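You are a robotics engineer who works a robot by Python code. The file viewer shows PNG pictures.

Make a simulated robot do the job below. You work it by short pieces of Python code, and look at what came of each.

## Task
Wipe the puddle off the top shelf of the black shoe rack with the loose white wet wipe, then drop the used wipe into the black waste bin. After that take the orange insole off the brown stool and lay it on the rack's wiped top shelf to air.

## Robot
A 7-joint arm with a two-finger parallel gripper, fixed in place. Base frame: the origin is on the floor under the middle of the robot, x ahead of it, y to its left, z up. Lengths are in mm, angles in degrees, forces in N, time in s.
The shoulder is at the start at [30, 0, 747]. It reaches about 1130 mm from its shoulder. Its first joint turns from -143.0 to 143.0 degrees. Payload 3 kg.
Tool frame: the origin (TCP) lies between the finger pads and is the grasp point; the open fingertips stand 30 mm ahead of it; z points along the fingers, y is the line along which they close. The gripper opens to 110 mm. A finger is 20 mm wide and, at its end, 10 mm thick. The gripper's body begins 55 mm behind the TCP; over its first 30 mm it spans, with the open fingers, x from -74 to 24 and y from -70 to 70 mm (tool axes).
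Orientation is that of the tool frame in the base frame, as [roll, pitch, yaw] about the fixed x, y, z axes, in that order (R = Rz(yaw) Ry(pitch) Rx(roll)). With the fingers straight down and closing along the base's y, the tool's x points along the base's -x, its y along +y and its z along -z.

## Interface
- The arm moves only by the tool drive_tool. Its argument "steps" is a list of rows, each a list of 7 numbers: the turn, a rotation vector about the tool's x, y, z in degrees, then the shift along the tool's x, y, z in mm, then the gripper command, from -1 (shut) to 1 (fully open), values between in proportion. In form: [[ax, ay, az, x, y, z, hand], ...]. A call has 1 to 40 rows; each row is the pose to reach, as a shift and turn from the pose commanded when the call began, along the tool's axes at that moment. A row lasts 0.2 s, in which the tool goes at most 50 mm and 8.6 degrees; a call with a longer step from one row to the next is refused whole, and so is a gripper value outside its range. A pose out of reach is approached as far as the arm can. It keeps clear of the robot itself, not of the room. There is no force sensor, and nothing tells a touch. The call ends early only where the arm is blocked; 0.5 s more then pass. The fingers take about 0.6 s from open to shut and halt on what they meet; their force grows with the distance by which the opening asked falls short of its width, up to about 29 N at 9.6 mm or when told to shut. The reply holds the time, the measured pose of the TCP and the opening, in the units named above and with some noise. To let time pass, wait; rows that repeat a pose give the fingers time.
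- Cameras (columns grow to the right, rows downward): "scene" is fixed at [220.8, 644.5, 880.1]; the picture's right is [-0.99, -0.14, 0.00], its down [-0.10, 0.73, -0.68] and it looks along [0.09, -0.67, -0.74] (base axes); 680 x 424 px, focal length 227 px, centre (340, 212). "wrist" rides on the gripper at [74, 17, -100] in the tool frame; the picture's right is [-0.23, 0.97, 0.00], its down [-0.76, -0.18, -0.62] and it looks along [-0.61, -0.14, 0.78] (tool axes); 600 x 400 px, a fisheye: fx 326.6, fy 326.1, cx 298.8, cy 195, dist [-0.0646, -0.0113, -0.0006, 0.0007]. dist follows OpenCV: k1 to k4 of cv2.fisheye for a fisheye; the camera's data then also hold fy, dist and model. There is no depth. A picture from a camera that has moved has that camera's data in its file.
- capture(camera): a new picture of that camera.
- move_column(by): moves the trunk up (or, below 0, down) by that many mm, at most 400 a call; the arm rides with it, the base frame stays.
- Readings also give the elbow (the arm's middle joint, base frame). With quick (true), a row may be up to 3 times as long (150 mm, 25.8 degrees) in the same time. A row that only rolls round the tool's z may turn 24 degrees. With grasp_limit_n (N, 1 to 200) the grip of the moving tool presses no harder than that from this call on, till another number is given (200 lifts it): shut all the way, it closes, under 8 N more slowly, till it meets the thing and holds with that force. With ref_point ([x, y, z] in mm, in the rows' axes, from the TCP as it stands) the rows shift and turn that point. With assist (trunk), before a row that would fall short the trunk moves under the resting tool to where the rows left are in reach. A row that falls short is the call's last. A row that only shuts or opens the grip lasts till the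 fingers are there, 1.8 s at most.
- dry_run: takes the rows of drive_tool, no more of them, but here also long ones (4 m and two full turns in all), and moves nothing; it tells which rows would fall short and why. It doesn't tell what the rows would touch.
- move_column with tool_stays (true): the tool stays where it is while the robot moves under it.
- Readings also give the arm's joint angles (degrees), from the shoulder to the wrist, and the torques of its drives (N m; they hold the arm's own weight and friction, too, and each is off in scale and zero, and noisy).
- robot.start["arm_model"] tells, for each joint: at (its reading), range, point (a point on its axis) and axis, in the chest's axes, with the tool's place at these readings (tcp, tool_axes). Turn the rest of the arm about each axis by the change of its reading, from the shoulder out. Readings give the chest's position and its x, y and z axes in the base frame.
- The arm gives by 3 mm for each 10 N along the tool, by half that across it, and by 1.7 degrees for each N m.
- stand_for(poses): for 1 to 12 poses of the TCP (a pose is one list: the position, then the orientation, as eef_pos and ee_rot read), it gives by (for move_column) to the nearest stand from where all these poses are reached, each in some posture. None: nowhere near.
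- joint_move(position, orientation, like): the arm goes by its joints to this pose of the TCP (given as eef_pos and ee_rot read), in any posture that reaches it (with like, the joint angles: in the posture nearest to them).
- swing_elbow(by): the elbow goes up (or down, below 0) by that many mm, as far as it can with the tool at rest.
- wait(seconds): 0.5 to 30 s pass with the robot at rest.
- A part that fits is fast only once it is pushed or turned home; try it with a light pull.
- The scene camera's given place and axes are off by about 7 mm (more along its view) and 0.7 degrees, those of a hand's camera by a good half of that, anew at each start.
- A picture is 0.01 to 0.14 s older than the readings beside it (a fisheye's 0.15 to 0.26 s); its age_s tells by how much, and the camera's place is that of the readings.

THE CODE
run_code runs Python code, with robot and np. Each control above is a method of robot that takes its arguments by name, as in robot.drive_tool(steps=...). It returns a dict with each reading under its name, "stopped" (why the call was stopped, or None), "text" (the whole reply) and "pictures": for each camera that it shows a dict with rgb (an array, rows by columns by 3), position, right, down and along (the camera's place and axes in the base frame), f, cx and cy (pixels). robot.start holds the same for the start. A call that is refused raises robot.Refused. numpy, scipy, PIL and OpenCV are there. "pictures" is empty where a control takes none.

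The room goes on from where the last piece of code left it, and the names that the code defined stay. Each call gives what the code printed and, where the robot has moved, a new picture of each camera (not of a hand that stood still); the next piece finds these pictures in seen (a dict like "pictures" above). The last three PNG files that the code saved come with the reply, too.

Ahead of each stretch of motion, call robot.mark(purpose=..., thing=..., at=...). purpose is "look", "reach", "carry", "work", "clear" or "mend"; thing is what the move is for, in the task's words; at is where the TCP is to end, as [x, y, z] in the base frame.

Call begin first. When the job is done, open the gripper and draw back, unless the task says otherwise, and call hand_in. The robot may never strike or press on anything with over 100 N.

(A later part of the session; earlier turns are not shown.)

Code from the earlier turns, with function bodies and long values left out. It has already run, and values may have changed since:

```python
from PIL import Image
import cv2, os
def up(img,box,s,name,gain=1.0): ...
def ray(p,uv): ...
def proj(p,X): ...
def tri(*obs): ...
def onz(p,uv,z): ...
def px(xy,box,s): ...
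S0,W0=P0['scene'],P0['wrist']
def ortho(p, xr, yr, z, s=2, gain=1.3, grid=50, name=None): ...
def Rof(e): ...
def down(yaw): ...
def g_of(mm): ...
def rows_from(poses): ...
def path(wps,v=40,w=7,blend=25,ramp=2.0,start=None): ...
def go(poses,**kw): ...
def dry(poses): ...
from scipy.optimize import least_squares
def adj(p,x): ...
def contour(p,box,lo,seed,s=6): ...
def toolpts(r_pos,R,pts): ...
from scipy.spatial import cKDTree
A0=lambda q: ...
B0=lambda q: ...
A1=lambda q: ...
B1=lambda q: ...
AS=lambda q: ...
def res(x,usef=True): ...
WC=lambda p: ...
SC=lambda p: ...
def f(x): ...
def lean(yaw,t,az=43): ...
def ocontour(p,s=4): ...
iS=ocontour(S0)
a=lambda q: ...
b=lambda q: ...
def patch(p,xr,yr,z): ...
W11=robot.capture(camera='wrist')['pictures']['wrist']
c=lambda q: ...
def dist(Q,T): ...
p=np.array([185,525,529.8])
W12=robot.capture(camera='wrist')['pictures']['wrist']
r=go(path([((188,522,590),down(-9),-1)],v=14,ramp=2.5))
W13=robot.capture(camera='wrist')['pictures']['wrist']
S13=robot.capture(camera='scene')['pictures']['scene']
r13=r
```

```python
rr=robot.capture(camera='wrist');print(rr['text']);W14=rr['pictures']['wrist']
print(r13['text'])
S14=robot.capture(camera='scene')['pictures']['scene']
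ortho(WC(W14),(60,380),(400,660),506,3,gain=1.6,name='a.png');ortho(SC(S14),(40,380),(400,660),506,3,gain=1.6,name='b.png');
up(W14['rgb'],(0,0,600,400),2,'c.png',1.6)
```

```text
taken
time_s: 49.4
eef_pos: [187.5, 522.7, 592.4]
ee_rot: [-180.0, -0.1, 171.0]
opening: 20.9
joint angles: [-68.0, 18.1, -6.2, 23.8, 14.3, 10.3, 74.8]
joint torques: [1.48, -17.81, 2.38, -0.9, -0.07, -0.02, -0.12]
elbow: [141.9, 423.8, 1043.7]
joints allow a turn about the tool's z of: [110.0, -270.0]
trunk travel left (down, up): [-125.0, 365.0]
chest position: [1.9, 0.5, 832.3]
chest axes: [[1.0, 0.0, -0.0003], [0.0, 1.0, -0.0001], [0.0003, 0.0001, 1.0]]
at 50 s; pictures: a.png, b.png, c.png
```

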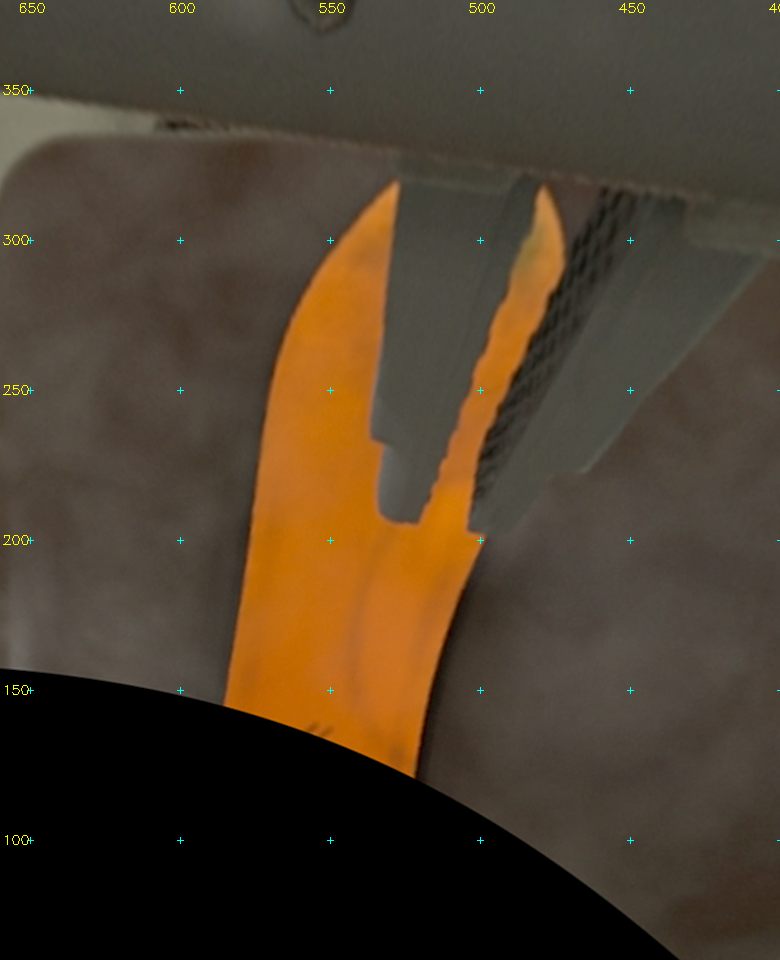

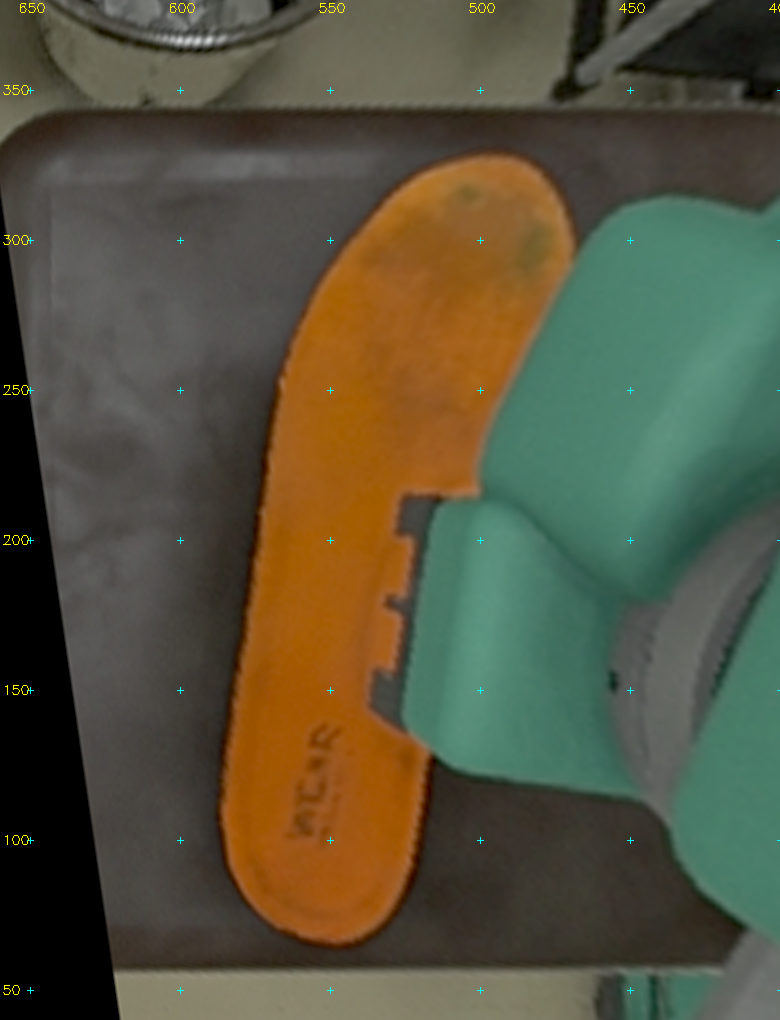

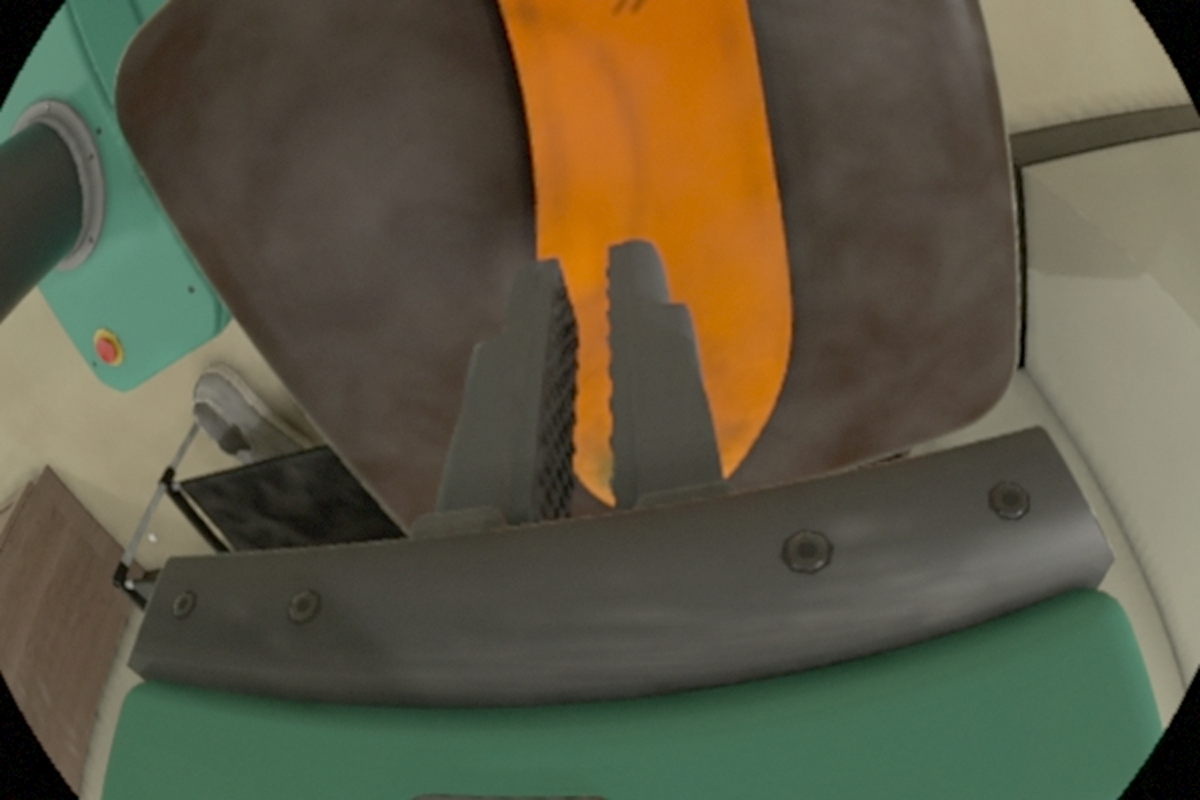

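```python
iN=ocontour(S14)
Oo=np.array([onz(SC(S0),u,508)[:2] for u in iS]);On=np.array([onz(SC(S14),u,508)[:2] for u in iN[::4]])
T=cKDTree(Oo);g0=np.array([186,524.5])
def back(x,Q):
    c_,s_=np.cos(np.radians(x[2])),np.sin(np.radians(x[2]));return (Q-g0-x[:2])@np.array([[c_,-s_],[s_,c_]])+g0
s=least_squares(lambda x:T.query(back(x,On))[0],[0,17,-4],loss='cauchy',f_scale=.7);print(s.x,np.median(s.fun))
iw=ocontour(W13);Qw=np.array([onz(WC(W13),u,505)[:2] for u in iw])
for x in range(150,205,10):
    w=Qw[abs(Qw[:,0]-x)<.7][:,1];print(x,np.array([w.min(),w.max(),w.max()-w.min(),(w.max()+w.min())/2]))
print(os.listdir('pics'))
```

```text
[ 1.5 17.  -5.1] 0.27259329922106856
150 [516.6 585.1  68.6 550.8]
160 [513.9 583.6  69.6 548.8]
170 [510.8 581.9  71.1 546.4]
180 [507.3 580.4  73.  543.8]
190 [503.2 578.8  75.6 541. ]
200 [498.2 577.3  79.1 537.8]
['001_scene.png', '015_scene.json', '054_scene.json', '057_scene.png', '022_scene.json', '007_wrist.png', '053_wrist.png', '033_wrist.json', '040_wrist.png', '005_wrist.json', '019_scene.json', '047_scene.json', '009_scene.png', '023_scene.png', '000_scene.png', '044_wrist.json', '042_scene.png', '051_scene.json', '044_scene.json', '039_scene.png', '014_scene.json', '060_scene.png', '033_wrist.png', '011_scene.png', '009_scene.json', '042_wrist.png', '030_scene.json', '046_wrist.json', '007_scene.png', '038_wrist.json', '011_scene.json', '060_scene.json', '009_wrist.png', '007_wrist.json', '021_wrist.json', '000_wrist.json', '047_scene.png', '000_scene.json', '053_wrist.json', '005_wrist.png', '001_wrist.json', '025_scene.json', '039_scene.json', '025_wrist.json', '059_wrist.json', '054_scene.png', '054_wrist.json', '054_wrist.png', '005_scene.png', '034_scene.png', '040_wrist.json', '001_wrist.png', '051_wrist.json', '013_wrist.png',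 '017_wrist.json', '044_scene.png', '005_scene.json', '003_scene.json', '014_scene.png', '003_scene.png', '051_scene.png', '000_wrist.png', '044_wrist.png', '019_wrist.png', '035_wrist.json', '056_wrist.json', '035_scene.json', '015_scene.png', '040_scene.json', '025_wrist.png', '038_wrist.png', '009_wrist.json', '023_wrist.json', '023_scene.json', '056_wrist.png', '023_wrist.png', '058_wrist.png', '030_scene.png', '030_wrist.json', '003_wrist.png', '042_scene.json', '025_scene.png', '058_scene.json', '007_scene.json', '058_scene.png', '051_wrist.png', '003_wrist.json', '015_wrist.json', '018_scene.json', '018_scene.png', '021_wrist.png', '019_wrist.json', '042_wrist.json', '047_wrist.png', '017_wrist.png', '015_wrist.png', '047_wrist.json', '022_scene.png', '057_scene.json', '030_wrist.png', '040_scene.png', '034_scene.json', '011_wrist.png', '058_wrist.json', '046_wrist.png', '059_wrist.png', '035_scene.png', '001_scene.json', '011_wrist.json', '013_wrist.json', '019_scene.png', '035_wrist.png']
at 50 s; pictures: none, as the robot has not moved
```

```python
robot.mark(purpose='mend',thing='orange insole, gripped anew after it slipped',at=[186,542,529])
G=np.array([186,542,527.8])
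ps=path([((186,542,562),down(-14),0),(G,down(-14),0)],v=12,blend=15,ramp=2.5)
ps=[(p,R_,g_of(88)) for p,R_,_ in ps];print([round(p[2]) for p,_,_ in ps])
r=go(ps)
W15=robot.capture(camera='wrist')['pictures']['wrist']
up(W15['rgb'],(130,0,480,270),4,'a.png',1.6)
```

```text
[588, 583, 575, 566, 557, 546, 536, 530, 528]
t 52.1 pos [186.3, 541.6, 530.3] rot [-180.0, -0.3, 166.2] open 88.2 err [ 0.3 -0.4  2.5] stopped None
   q [-65.7, 21.3, -8.5, 21.7, 15.8, 9.8, 81.0] tq [1.01, -20.1, 2.36, -0.91, -0.04, 0.25, -0.08] elbow [147.2, 445.4, 983.7] chest [1.9, 0.5, 832.3]
at 52 s; pictures: scene, wrist, a.png
```

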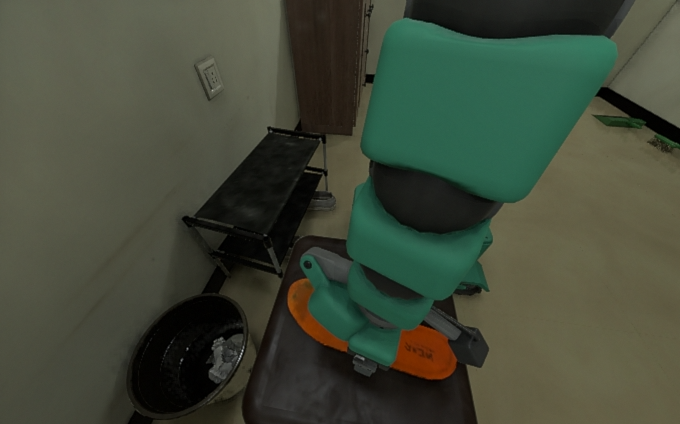

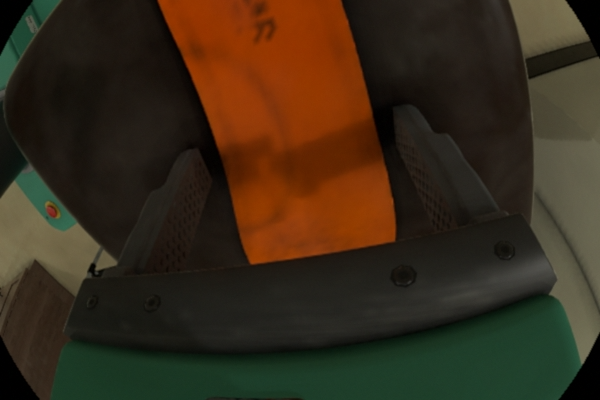

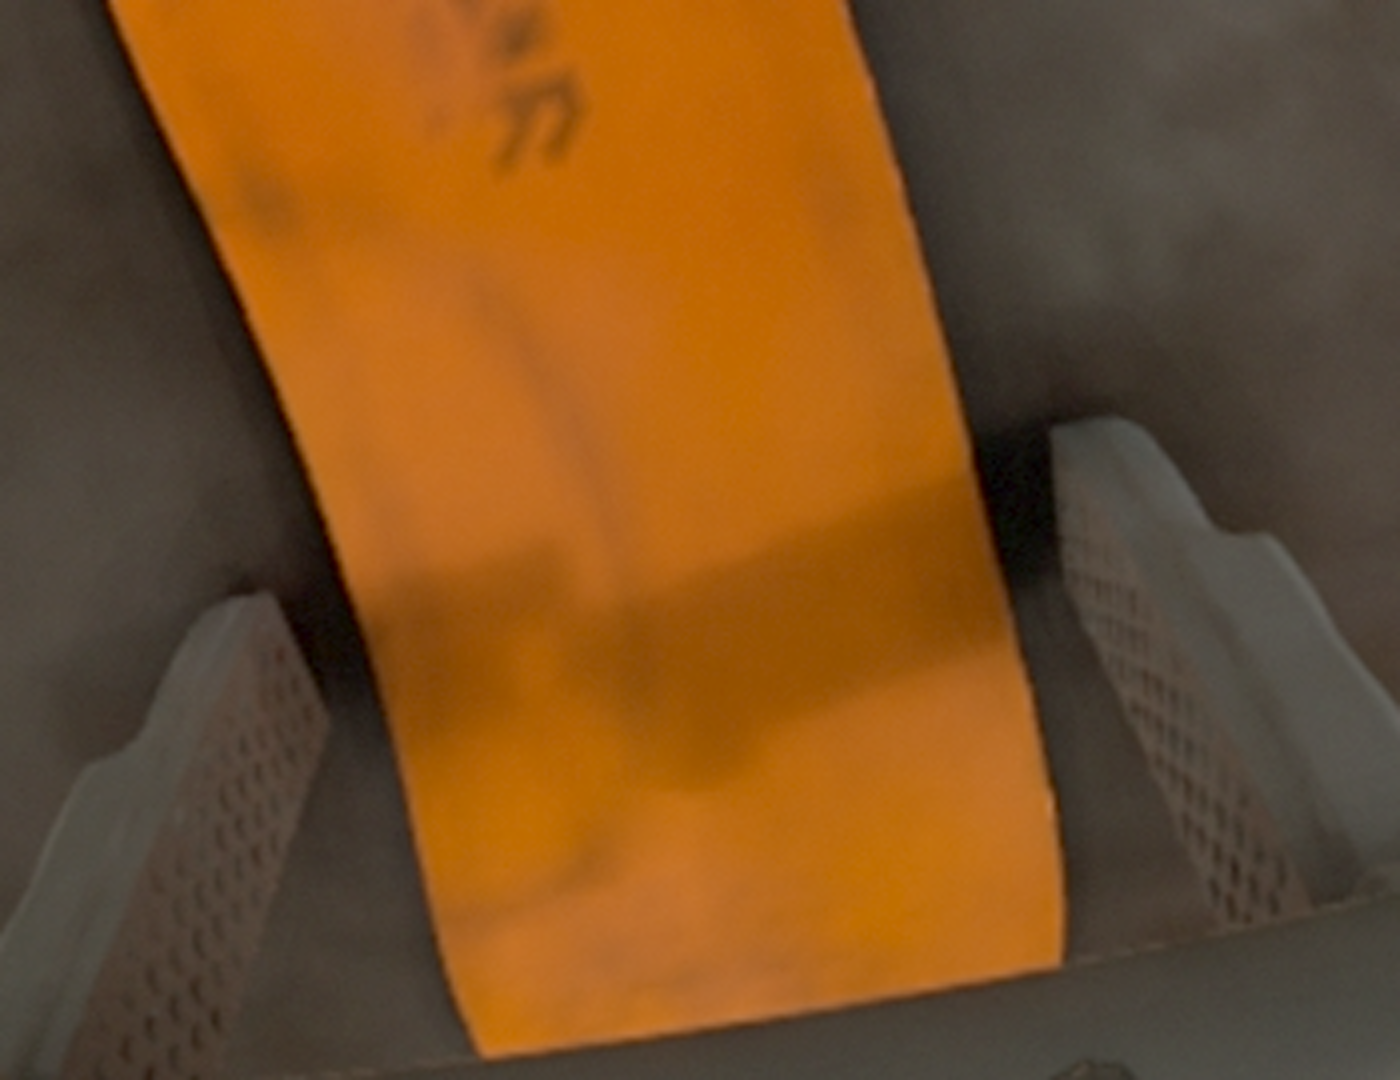

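```python
import json
for n in('047','051','053','054','060'):
    f=f'pics/{n}_wrist.json'
    if os.path.exists(f): print(n,open(f).read()[:200])
def toolcam(rgb):
    q=dict(WC(W0));q['rgb']=rgb;return q   # as if TCP at start pose
def outline(rgb,zrel=26):
    q=toolcam(rgb);c=ocontour(q);c=c[(c[:,1]>2)&(c[:,1]<225)][::4]
    return np.array([onz(q,u,708.9-zrel)[:2] for u in c])-[575.8,133.4]
Wc=np.array(Image.open('pics/051_wrist.png').convert('RGB'))
ref=outline(Wc);Tr=cKDTree(ref)
for nm,im in(('W11',W11['rgb']),('W15',W15['rgb'])):
    Q=outline(im);Q=Q[(Q[:,0]>-45)&(Q[:,0]<35)]
    def f(x):
        c_,s_=np.cos(x[2]),np.sin(x[2]);return Tr.query(x[3]*Q@np.array([[c_,-s_],[s_,c_]])+x[:2])[0]
    s=least_squares(f,[0,0,0,1.01]);print(nm,np.round(s.x*[1,1,57.3,1000],1),'dz',round((s.x[3]-1)*122,1),round(s.fun.mean(),2))
for x in(-20,-10,0,10,20):
    w=ref[abs(ref[:,0]-x)<1][:,1];Q=outline(W15['rgb']);v=Q[abs(Q[:,0]-x)<1][:,1];print(x,np.array([w.min(),w.max(),w.max()-w.min(),v.min(),v.max(),v.max()-v.min()]))
```

```text
047 {"position": [115.8, 554.3, 635.4], "right": [0.3749, 0.9271, -0.0008], "down": [0.7257, -0.2929, 0.6227], "along": [0.577, -0.2341, -0.7825], "f": 326.6, "cx": 298.8, "cy": 195.0, "fy": 326.1, "dist"
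051 {"position": [113.8, 552.7, 628.3], "right": [0.3752, 0.927, -0.0006], "down": [0.7256, -0.2933, 0.6224], "along": [0.5768, -0.2339, -0.7826], "f": 326.6, "cx": 298.8, "cy": 195.0, "fy": 326.1, "dist"
053 {"position": [112.1, 555.7, 633.2], "right": [0.3759, 0.9267, -0.0042], "down": [0.7247, -0.2912, 0.6246], "along": [0.5775, -0.2378, -0.7809], "f": 326.6, "cx": 298.8, "cy": 195.0, "fy": 326.1, "dist
054 {"position": [112.1, 555.7, 633.2], "right": [0.3759, 0.9267, -0.0043], "down": [0.7247, -0.2911, 0.6246], "along": [0.5775, -0.2379, -0.7809], "f": 326.6, "cx": 298.8, "cy": 195.0, "fy": 326.1, "dist
W11 [   1.2   -1.1   -0.3 1056.9] dz 6.9 0.34
W15 [   0.3   -0.7   -0.4 1030.8] dz 3.8 0.23
-20 [-35.8  35.1  70.9 -33.9  34.6  68.6]
-10 [-36.   35.8  71.9 -34.4  35.2  69.7]
0 [-36.3  36.3  72.6 -34.4  35.8  70.2]
10 [-37.7  37.4  75.1 -36.2  37.3  73.5]
20 [-39.7  39.2  78.9 -38.3  39.2  77.5]
at 52 s; pictures: none, as the robot has not moved
```

```python
G=np.array([186,542.3,524.2])
r=go([(G,down(-14),g_of(80)),(G,down(-14),g_of(80))])
W16=robot.capture(camera='wrist')['pictures']['wrist']
Q=outline(W16['rgb']);Q=Q[(Q[:,0]>-45)&(Q[:,0]<35)]
s=least_squares(f if callable(f) else None,[0,0,0,1.01]);print(np.round(s.x*[1,1,57.3,1000],1),'dz',round((s.x[3]-1)*122,1),round(s.fun.mean(),2))
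up(W16['rgb'],(130,0,480,270),4,'a.png',1.6)
```

```text
t 52.7 pos [185.3, 541.9, 529.3] rot [180.0, -0.1, 166.4] open 80.1 err [-0.7 -0.4  5.1] stopped None
   q [-65.5, 21.3, -8.8, 21.6, 15.8, 9.8, 81.4] tq [2.84, -2.57, 1.75, 5.93, -0.46, 1.84, -0.05] elbow [147.6, 447.4, 985.2] chest [1.7, 0.3, 832.5]
[  -0.1    1.2   -0.1 1002. ] dz 0.2 0.18
at 53 s; pictures: scene, wrist, a.png
```

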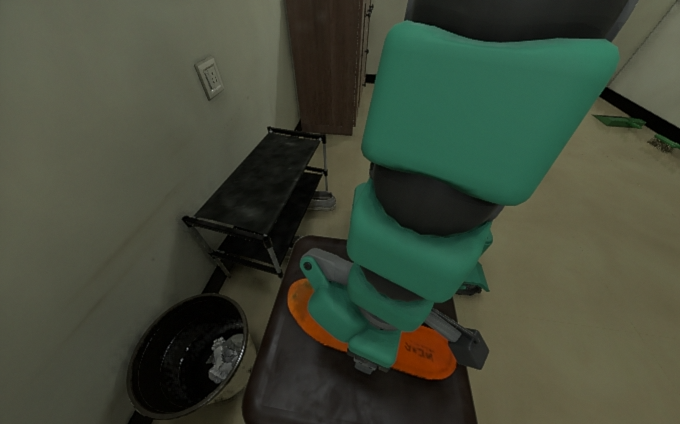

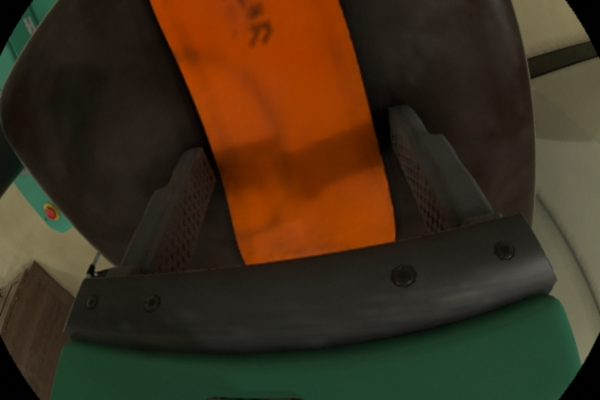

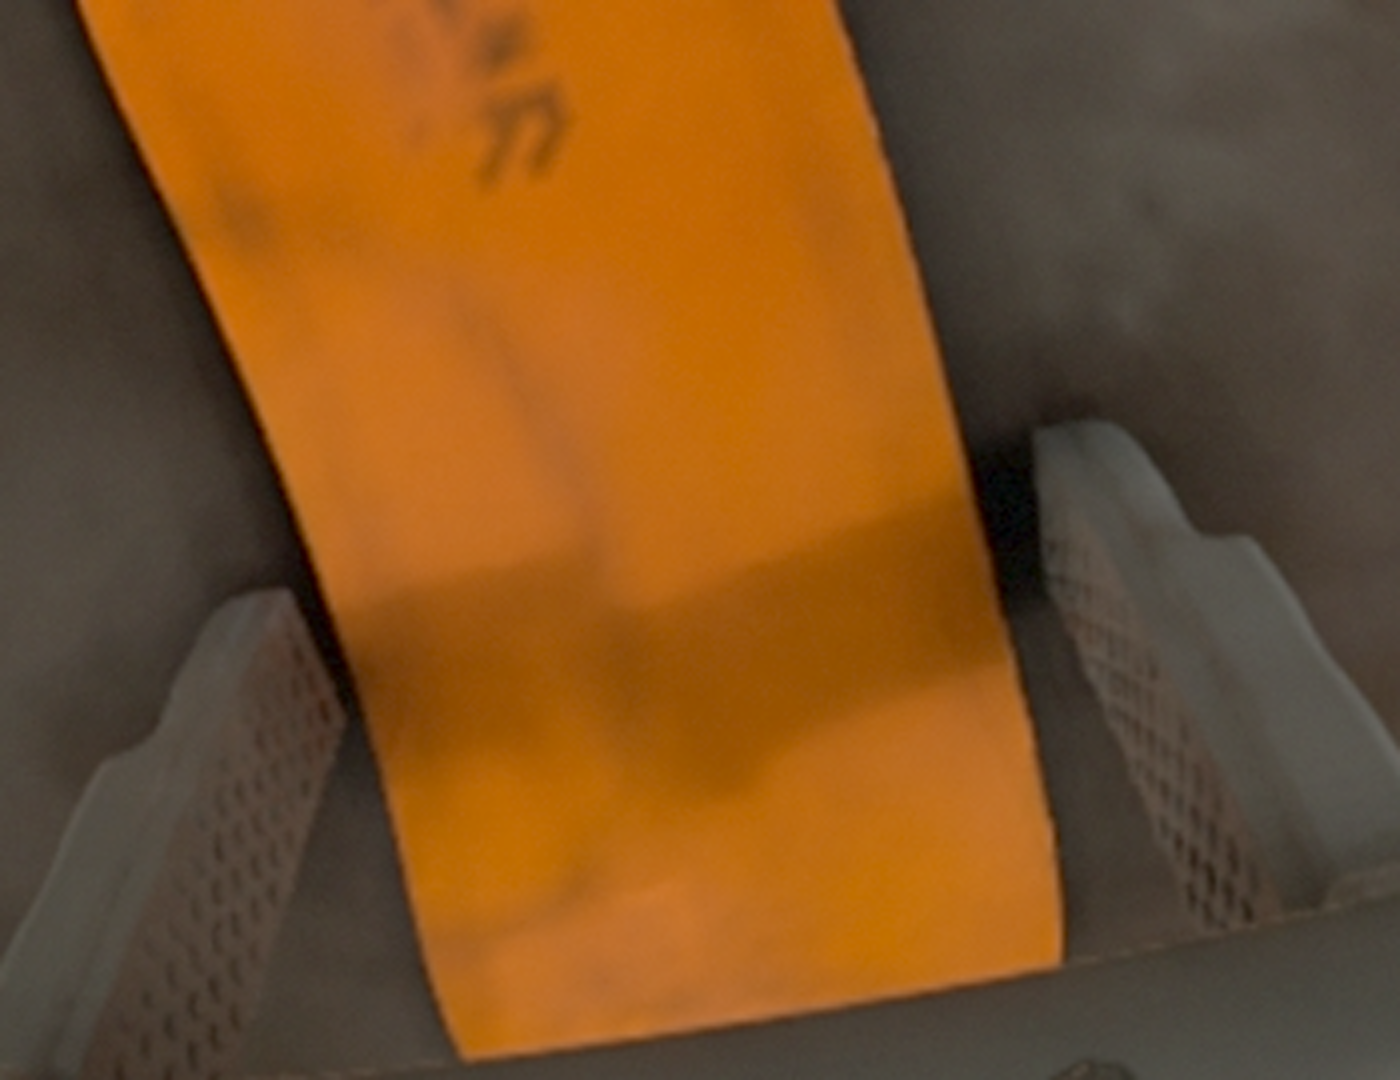

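```python
W17=seen['wrist']
Q=outline(W17['rgb']);Q=Q[(Q[:,0]>-45)&(Q[:,0]<35)]
s=least_squares(f,[0,0,0,1.01]);print(np.round(s.x*[1,1,57.3,1000],1),'dz',round((s.x[3]-1)*122,1),round(s.fun.mean(),2))
print(W15['position'],W16['position'],W17['position'],W15['age_s'],W16['age_s'],W17['age_s'])
rr=robot.capture(camera='wrist');print(rr['text'])
up(W17['rgb'],(130,0,480,270),4,'a.png',1.6)
# insole scale in other pictures
for nm,im in(('W12',W12['rgb']),):
    Q=outline(im);Q=Q[(Q[:,0]>-70)&(Q[:,0]<-35)]
    s=least_squares(f,[0,0,0,1.01]);print(nm,np.round(s.x*[1,1,57.3,1000],1),'dz',round((s.x[3]-1)*122,1),round(s.fun.mean(),2))
```

```text
[  -0.     1.2   -0.1 1004.4] dz 0.5 0.26
[119.4 576.4 629.4] [117.9 576.4 629.8] [117.9 576.4 629.8] 0.206 0.209 0.209
taken
W12 [   0.8   -0.6    0.2 1027.3] dz 3.3 0.2
at 53 s; pictures: a.png
```

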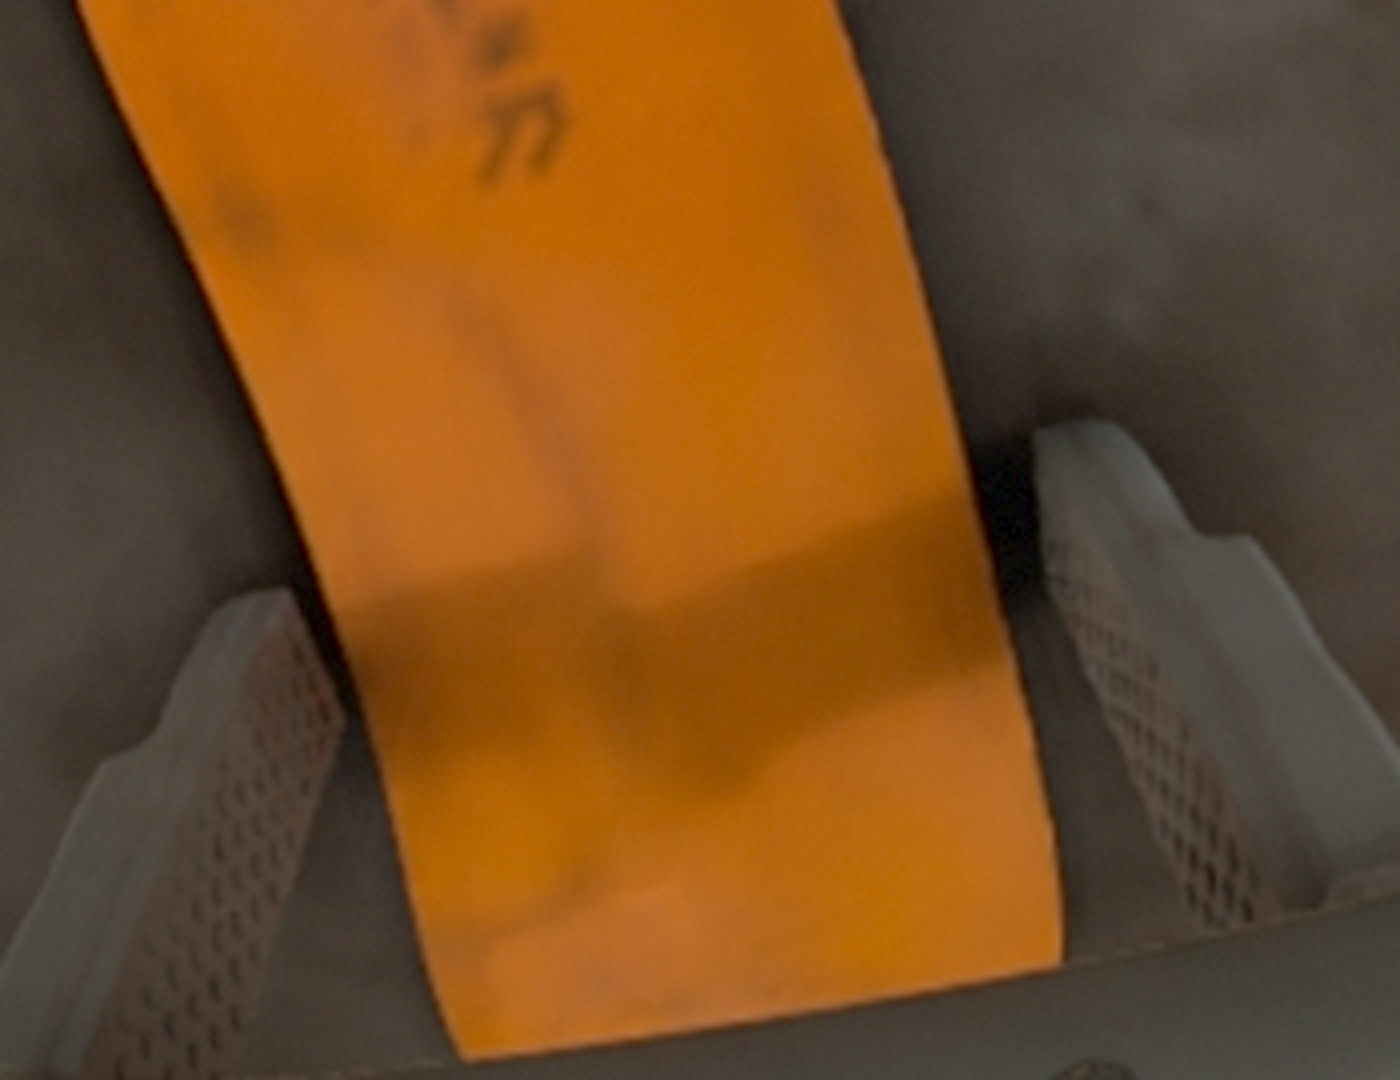

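```python
G=np.array([186,542.0,526.8])
r=go([(G,down(-14),g_of(o)) for o in(80,75,70,65,65,65,65)],grasp_limit_n=12)
W18=robot.capture(camera='wrist')['pictures']['wrist']
up(W18['rgb'],(130,0,480,270),4,'a.png',1.6)
Q=outline(W18['rgb']);Q=Q[(Q[:,0]>-70)&(Q[:,0]<-35)]
s=least_squares(f,[0,0,0,1.01]);print(np.round(s.x*[1,1,57.3,1000],1),'dz',round((s.x[3]-1)*122,1),round(s.fun.mean(),2))
```

```text
t 54.6 pos [185.4, 541.6, 529.3] rot [180.0, 0.0, 166.4] open 66.5 err [-0.6 -0.4  2.5] stopped None
   q [-65.5, 21.3, -8.9, 21.6, 15.8, 9.8, 81.6] tq [2.14, -11.2, 1.91, 1.52, -0.06, 0.29, -0.1] elbow [148.2, 446.8, 982.2] chest [1.8, 0.3, 832.3]
[  -0.5    0.2    0.2 1002.7] dz 0.3 0.17
at 55 s; pictures: scene, wrist, a.png
```

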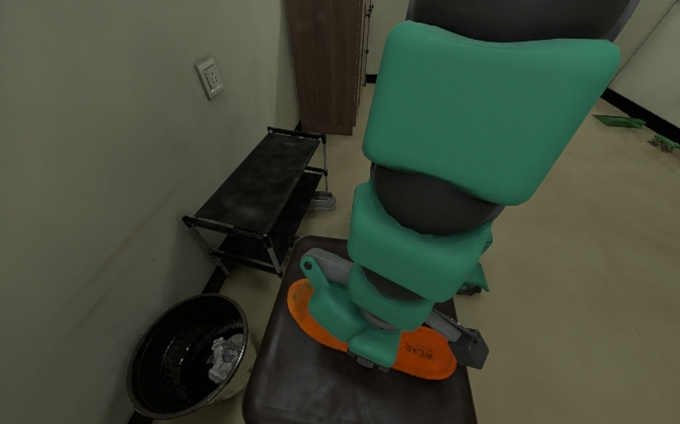

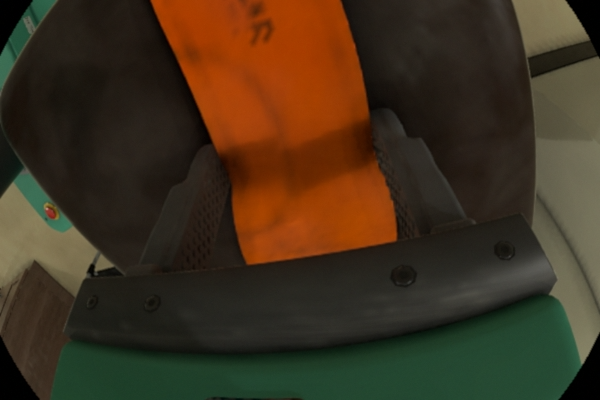

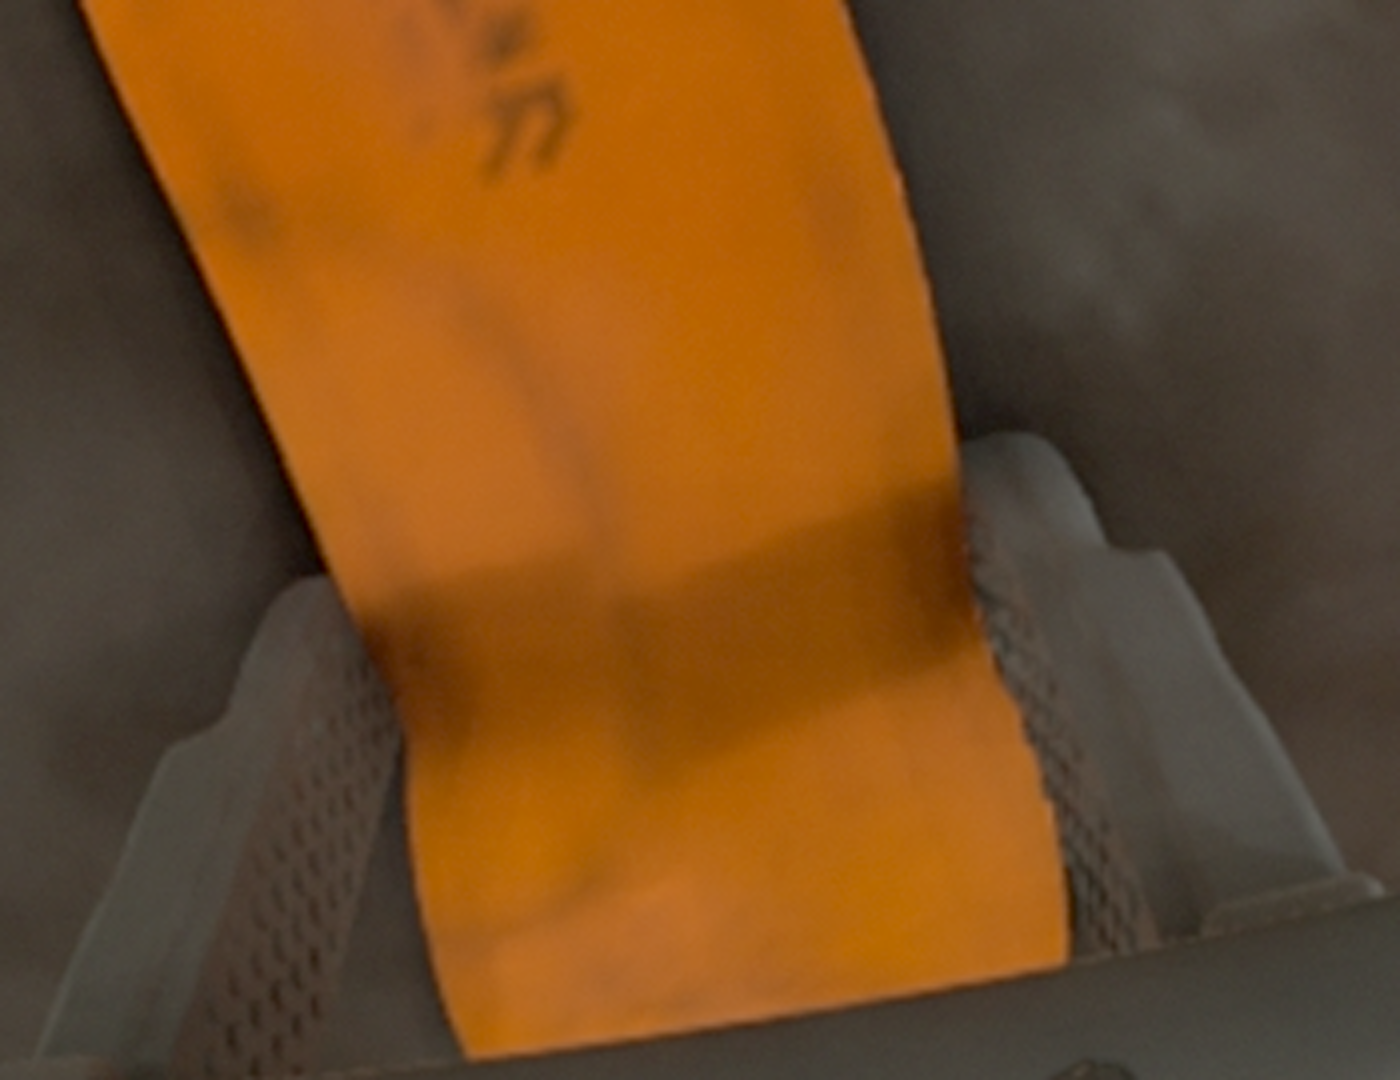

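```python
robot.mark(purpose='carry',thing='orange insole',at=[188,538,580])
r=go(path([((188,538,580),down(-14),g_of(65))],v=11,ramp=2.5))
W19=robot.capture(camera='wrist')['pictures']['wrist']
rr=robot.wait(seconds=1.5);print(rr['opening'],rr['eef_pos'],rr['time_s'])
W20=robot.capture(camera='wrist')['pictures']['wrist'];S20=robot.capture(camera='scene')['pictures']['scene']
up(W19['rgb'],(130,0,480,270),4,'a.png',1.6)
up(W20['rgb'],(130,0,480,270),4,'b.png',1.6)
up(S20['rgb'],(255,230,520,424),5,'c.png',1.5)
```

```text
t 56.7 pos [187.6, 537.4, 581.5] rot [180.0, 0.0, 166.4] open 66.6 err [-0.4 -0.6  1.5] stopped None
   q [-66.3, 19.0, -8.3, 22.5, 16.6, 11.0, 80.0] tq [1.64, -17.97, 2.82, -1.3, -0.05, 0.05, -0.16] elbow [138.8, 430.9, 1027.4] chest [1.9, 0.5, 832.3]
66.6 [187.6, 537.5, 581.4] 58.3
at 58 s; pictures: scene, wrist, a.png, b.png, c.png
```

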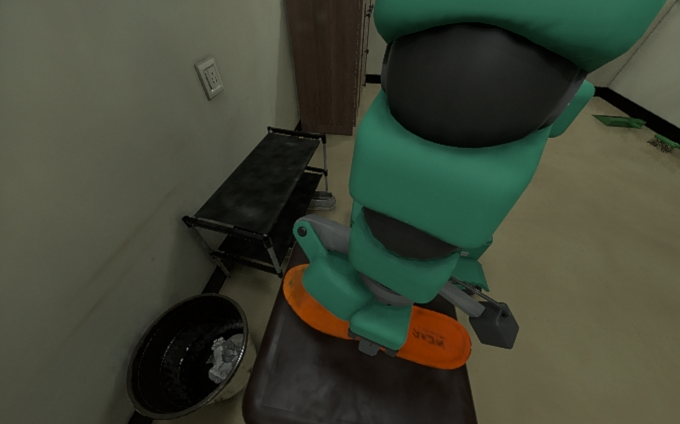

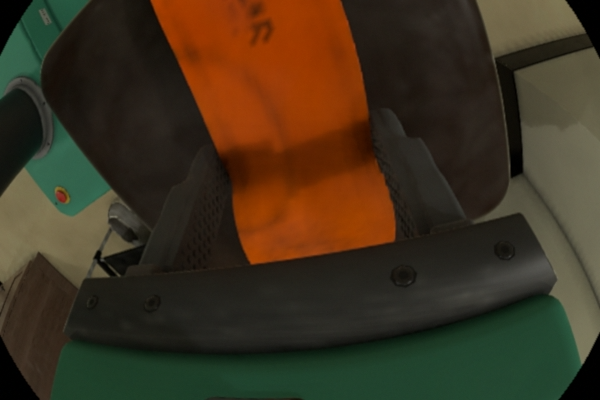

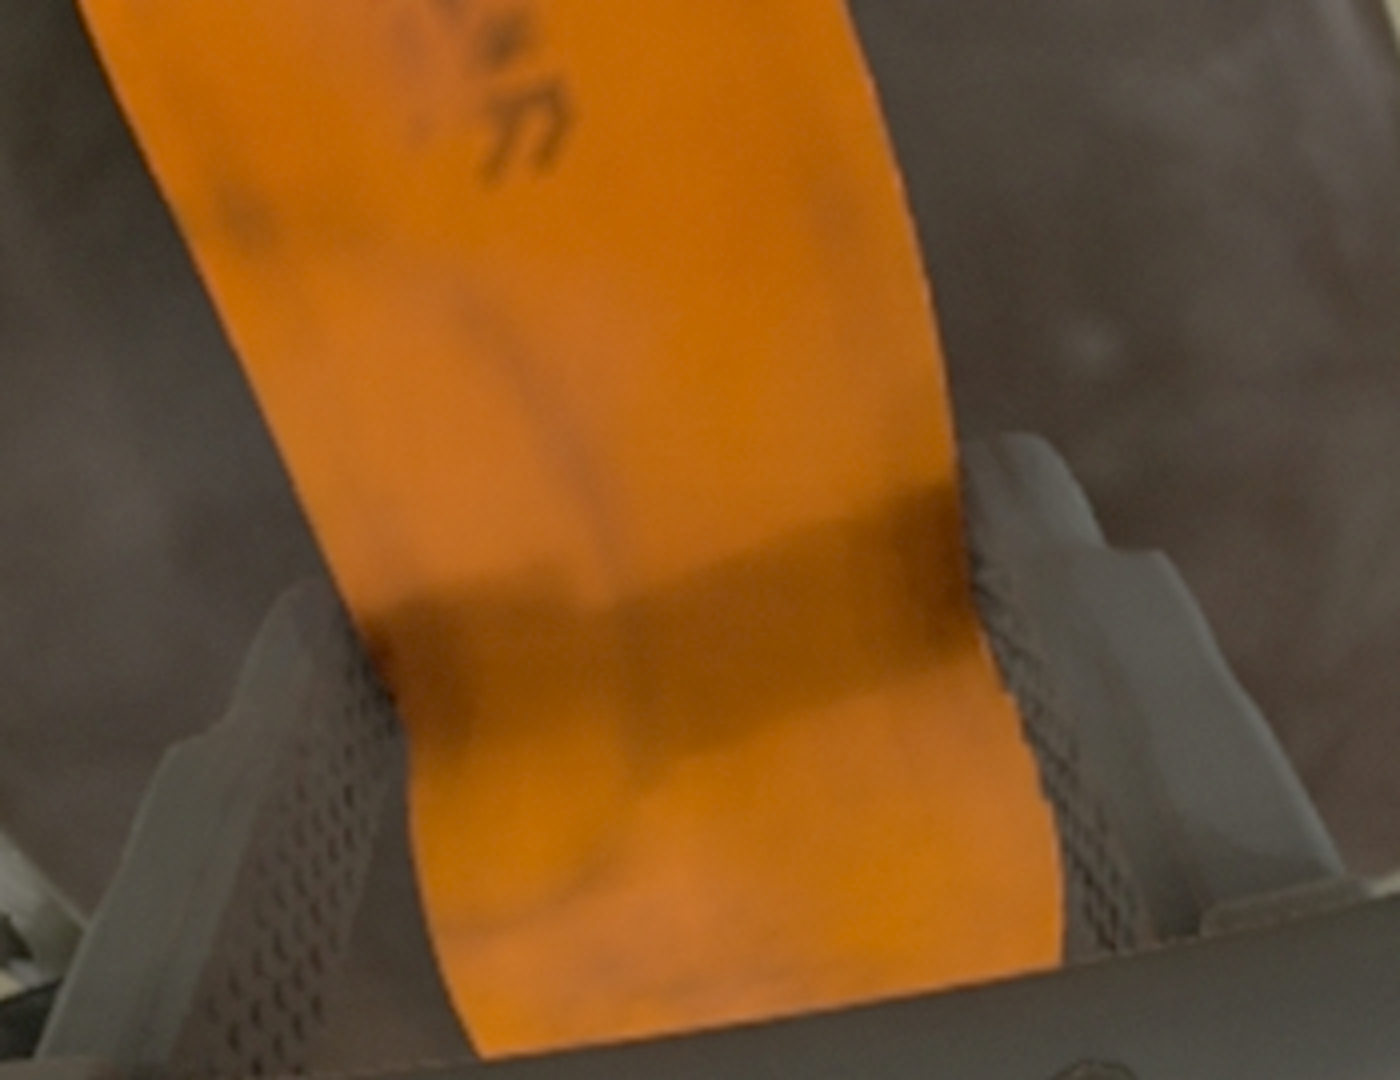

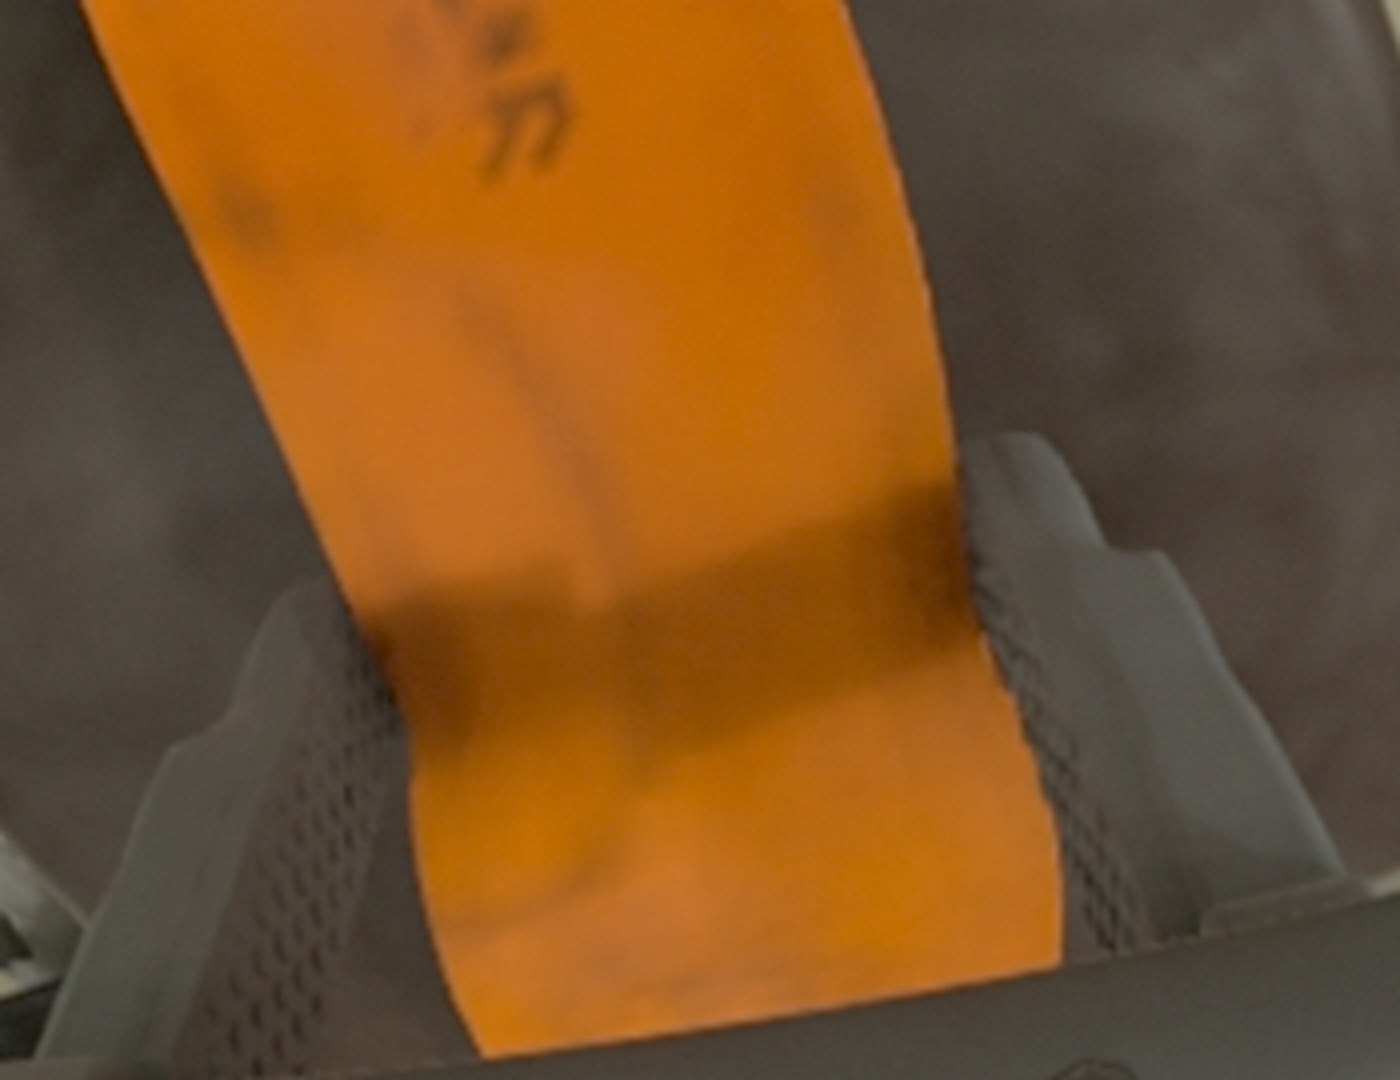

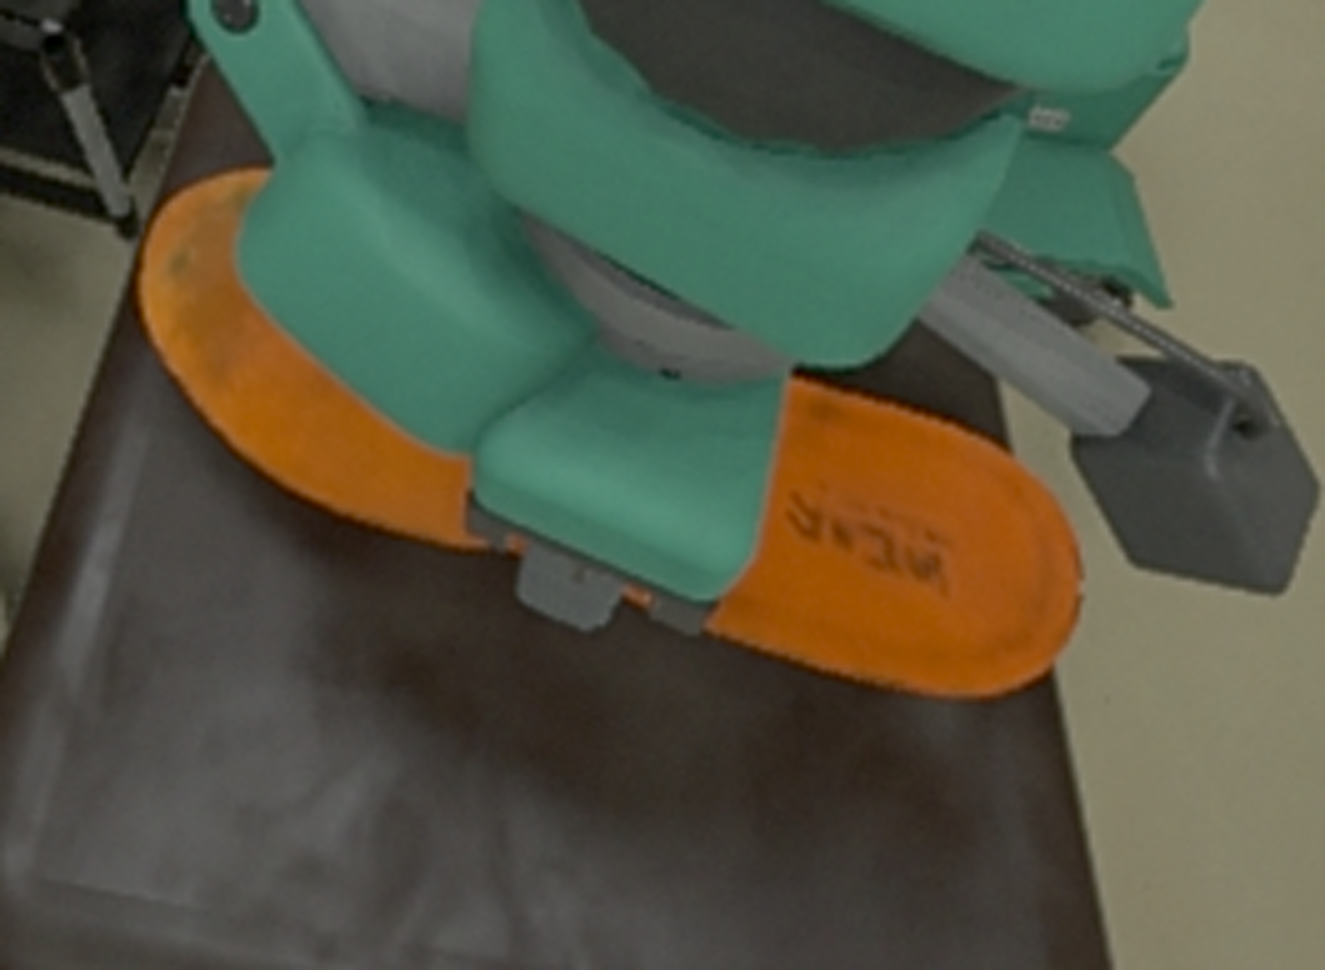

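```python
g=g_of(65)
ps=path([((300,470,598),down(-30),g),((440,320,585),down(-58),g),((550,120,510),down(-86),g),((568,42,455),down(-95),g),((568,40,401),down(-95),g)],v=30,blend=50,ramp=4)
print(len(ps));d=dry(ps);print([tuple(int(round(v)) for v in p) for p,_,_ in ps])
if 'every row is in reach' in d['text']:
    robot.mark(purpose='carry',thing='orange insole to the wiped top shelf',at=[568,40,401])
    r=go(ps)
    W21=robot.capture(camera='wrist')['pictures']['wrist'];S21=robot.capture(camera='scene')['pictures']['scene']
    up(W21['rgb'],(130,0,480,270),4,'a.png',1.6)
    up(S21['rgb'],(170,100,350,300),6,'c.png',1.5)
```

```text
29
every row is in reach
[(191, 536, 580), (200, 531, 582), (216, 521, 584), (237, 508, 588), (262, 493, 592), (286, 477, 595), (308, 459, 596), (329, 439, 595), (349, 418, 593), (369, 396, 592), (389, 375, 590), (409, 354, 588), (428, 332, 585), (444, 309, 580), (459, 286, 572), (472, 261, 563), (486, 237, 554), (499, 213, 545), (512, 188, 536), (526, 164, 527), (538, 140, 517), (549, 116, 505), (556, 92, 490), (562, 70, 473), (566, 52, 454), (567, 43, 433), (568, 41, 415), (568, 40, 405), (568, 40, 401)]
t 68.6 pos [566.9, 39.1, 403.0] rot [-179.8, 0.3, 84.9] open 66.6 err [-1.1 -0.9  2. ] stopped None
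   q [4.4, 26.6, -8.0, 20.6, 8.7, 5.9, 98.2] tq [0.92, -17.98, 1.56, 0.0, -0.22, 0.14, -0.15] elbow [506.9, 37.2, 871.0] chest [2.3, 0.4, 832.3]
at 69 s; pictures: scene, wrist, a.png, c.png
```

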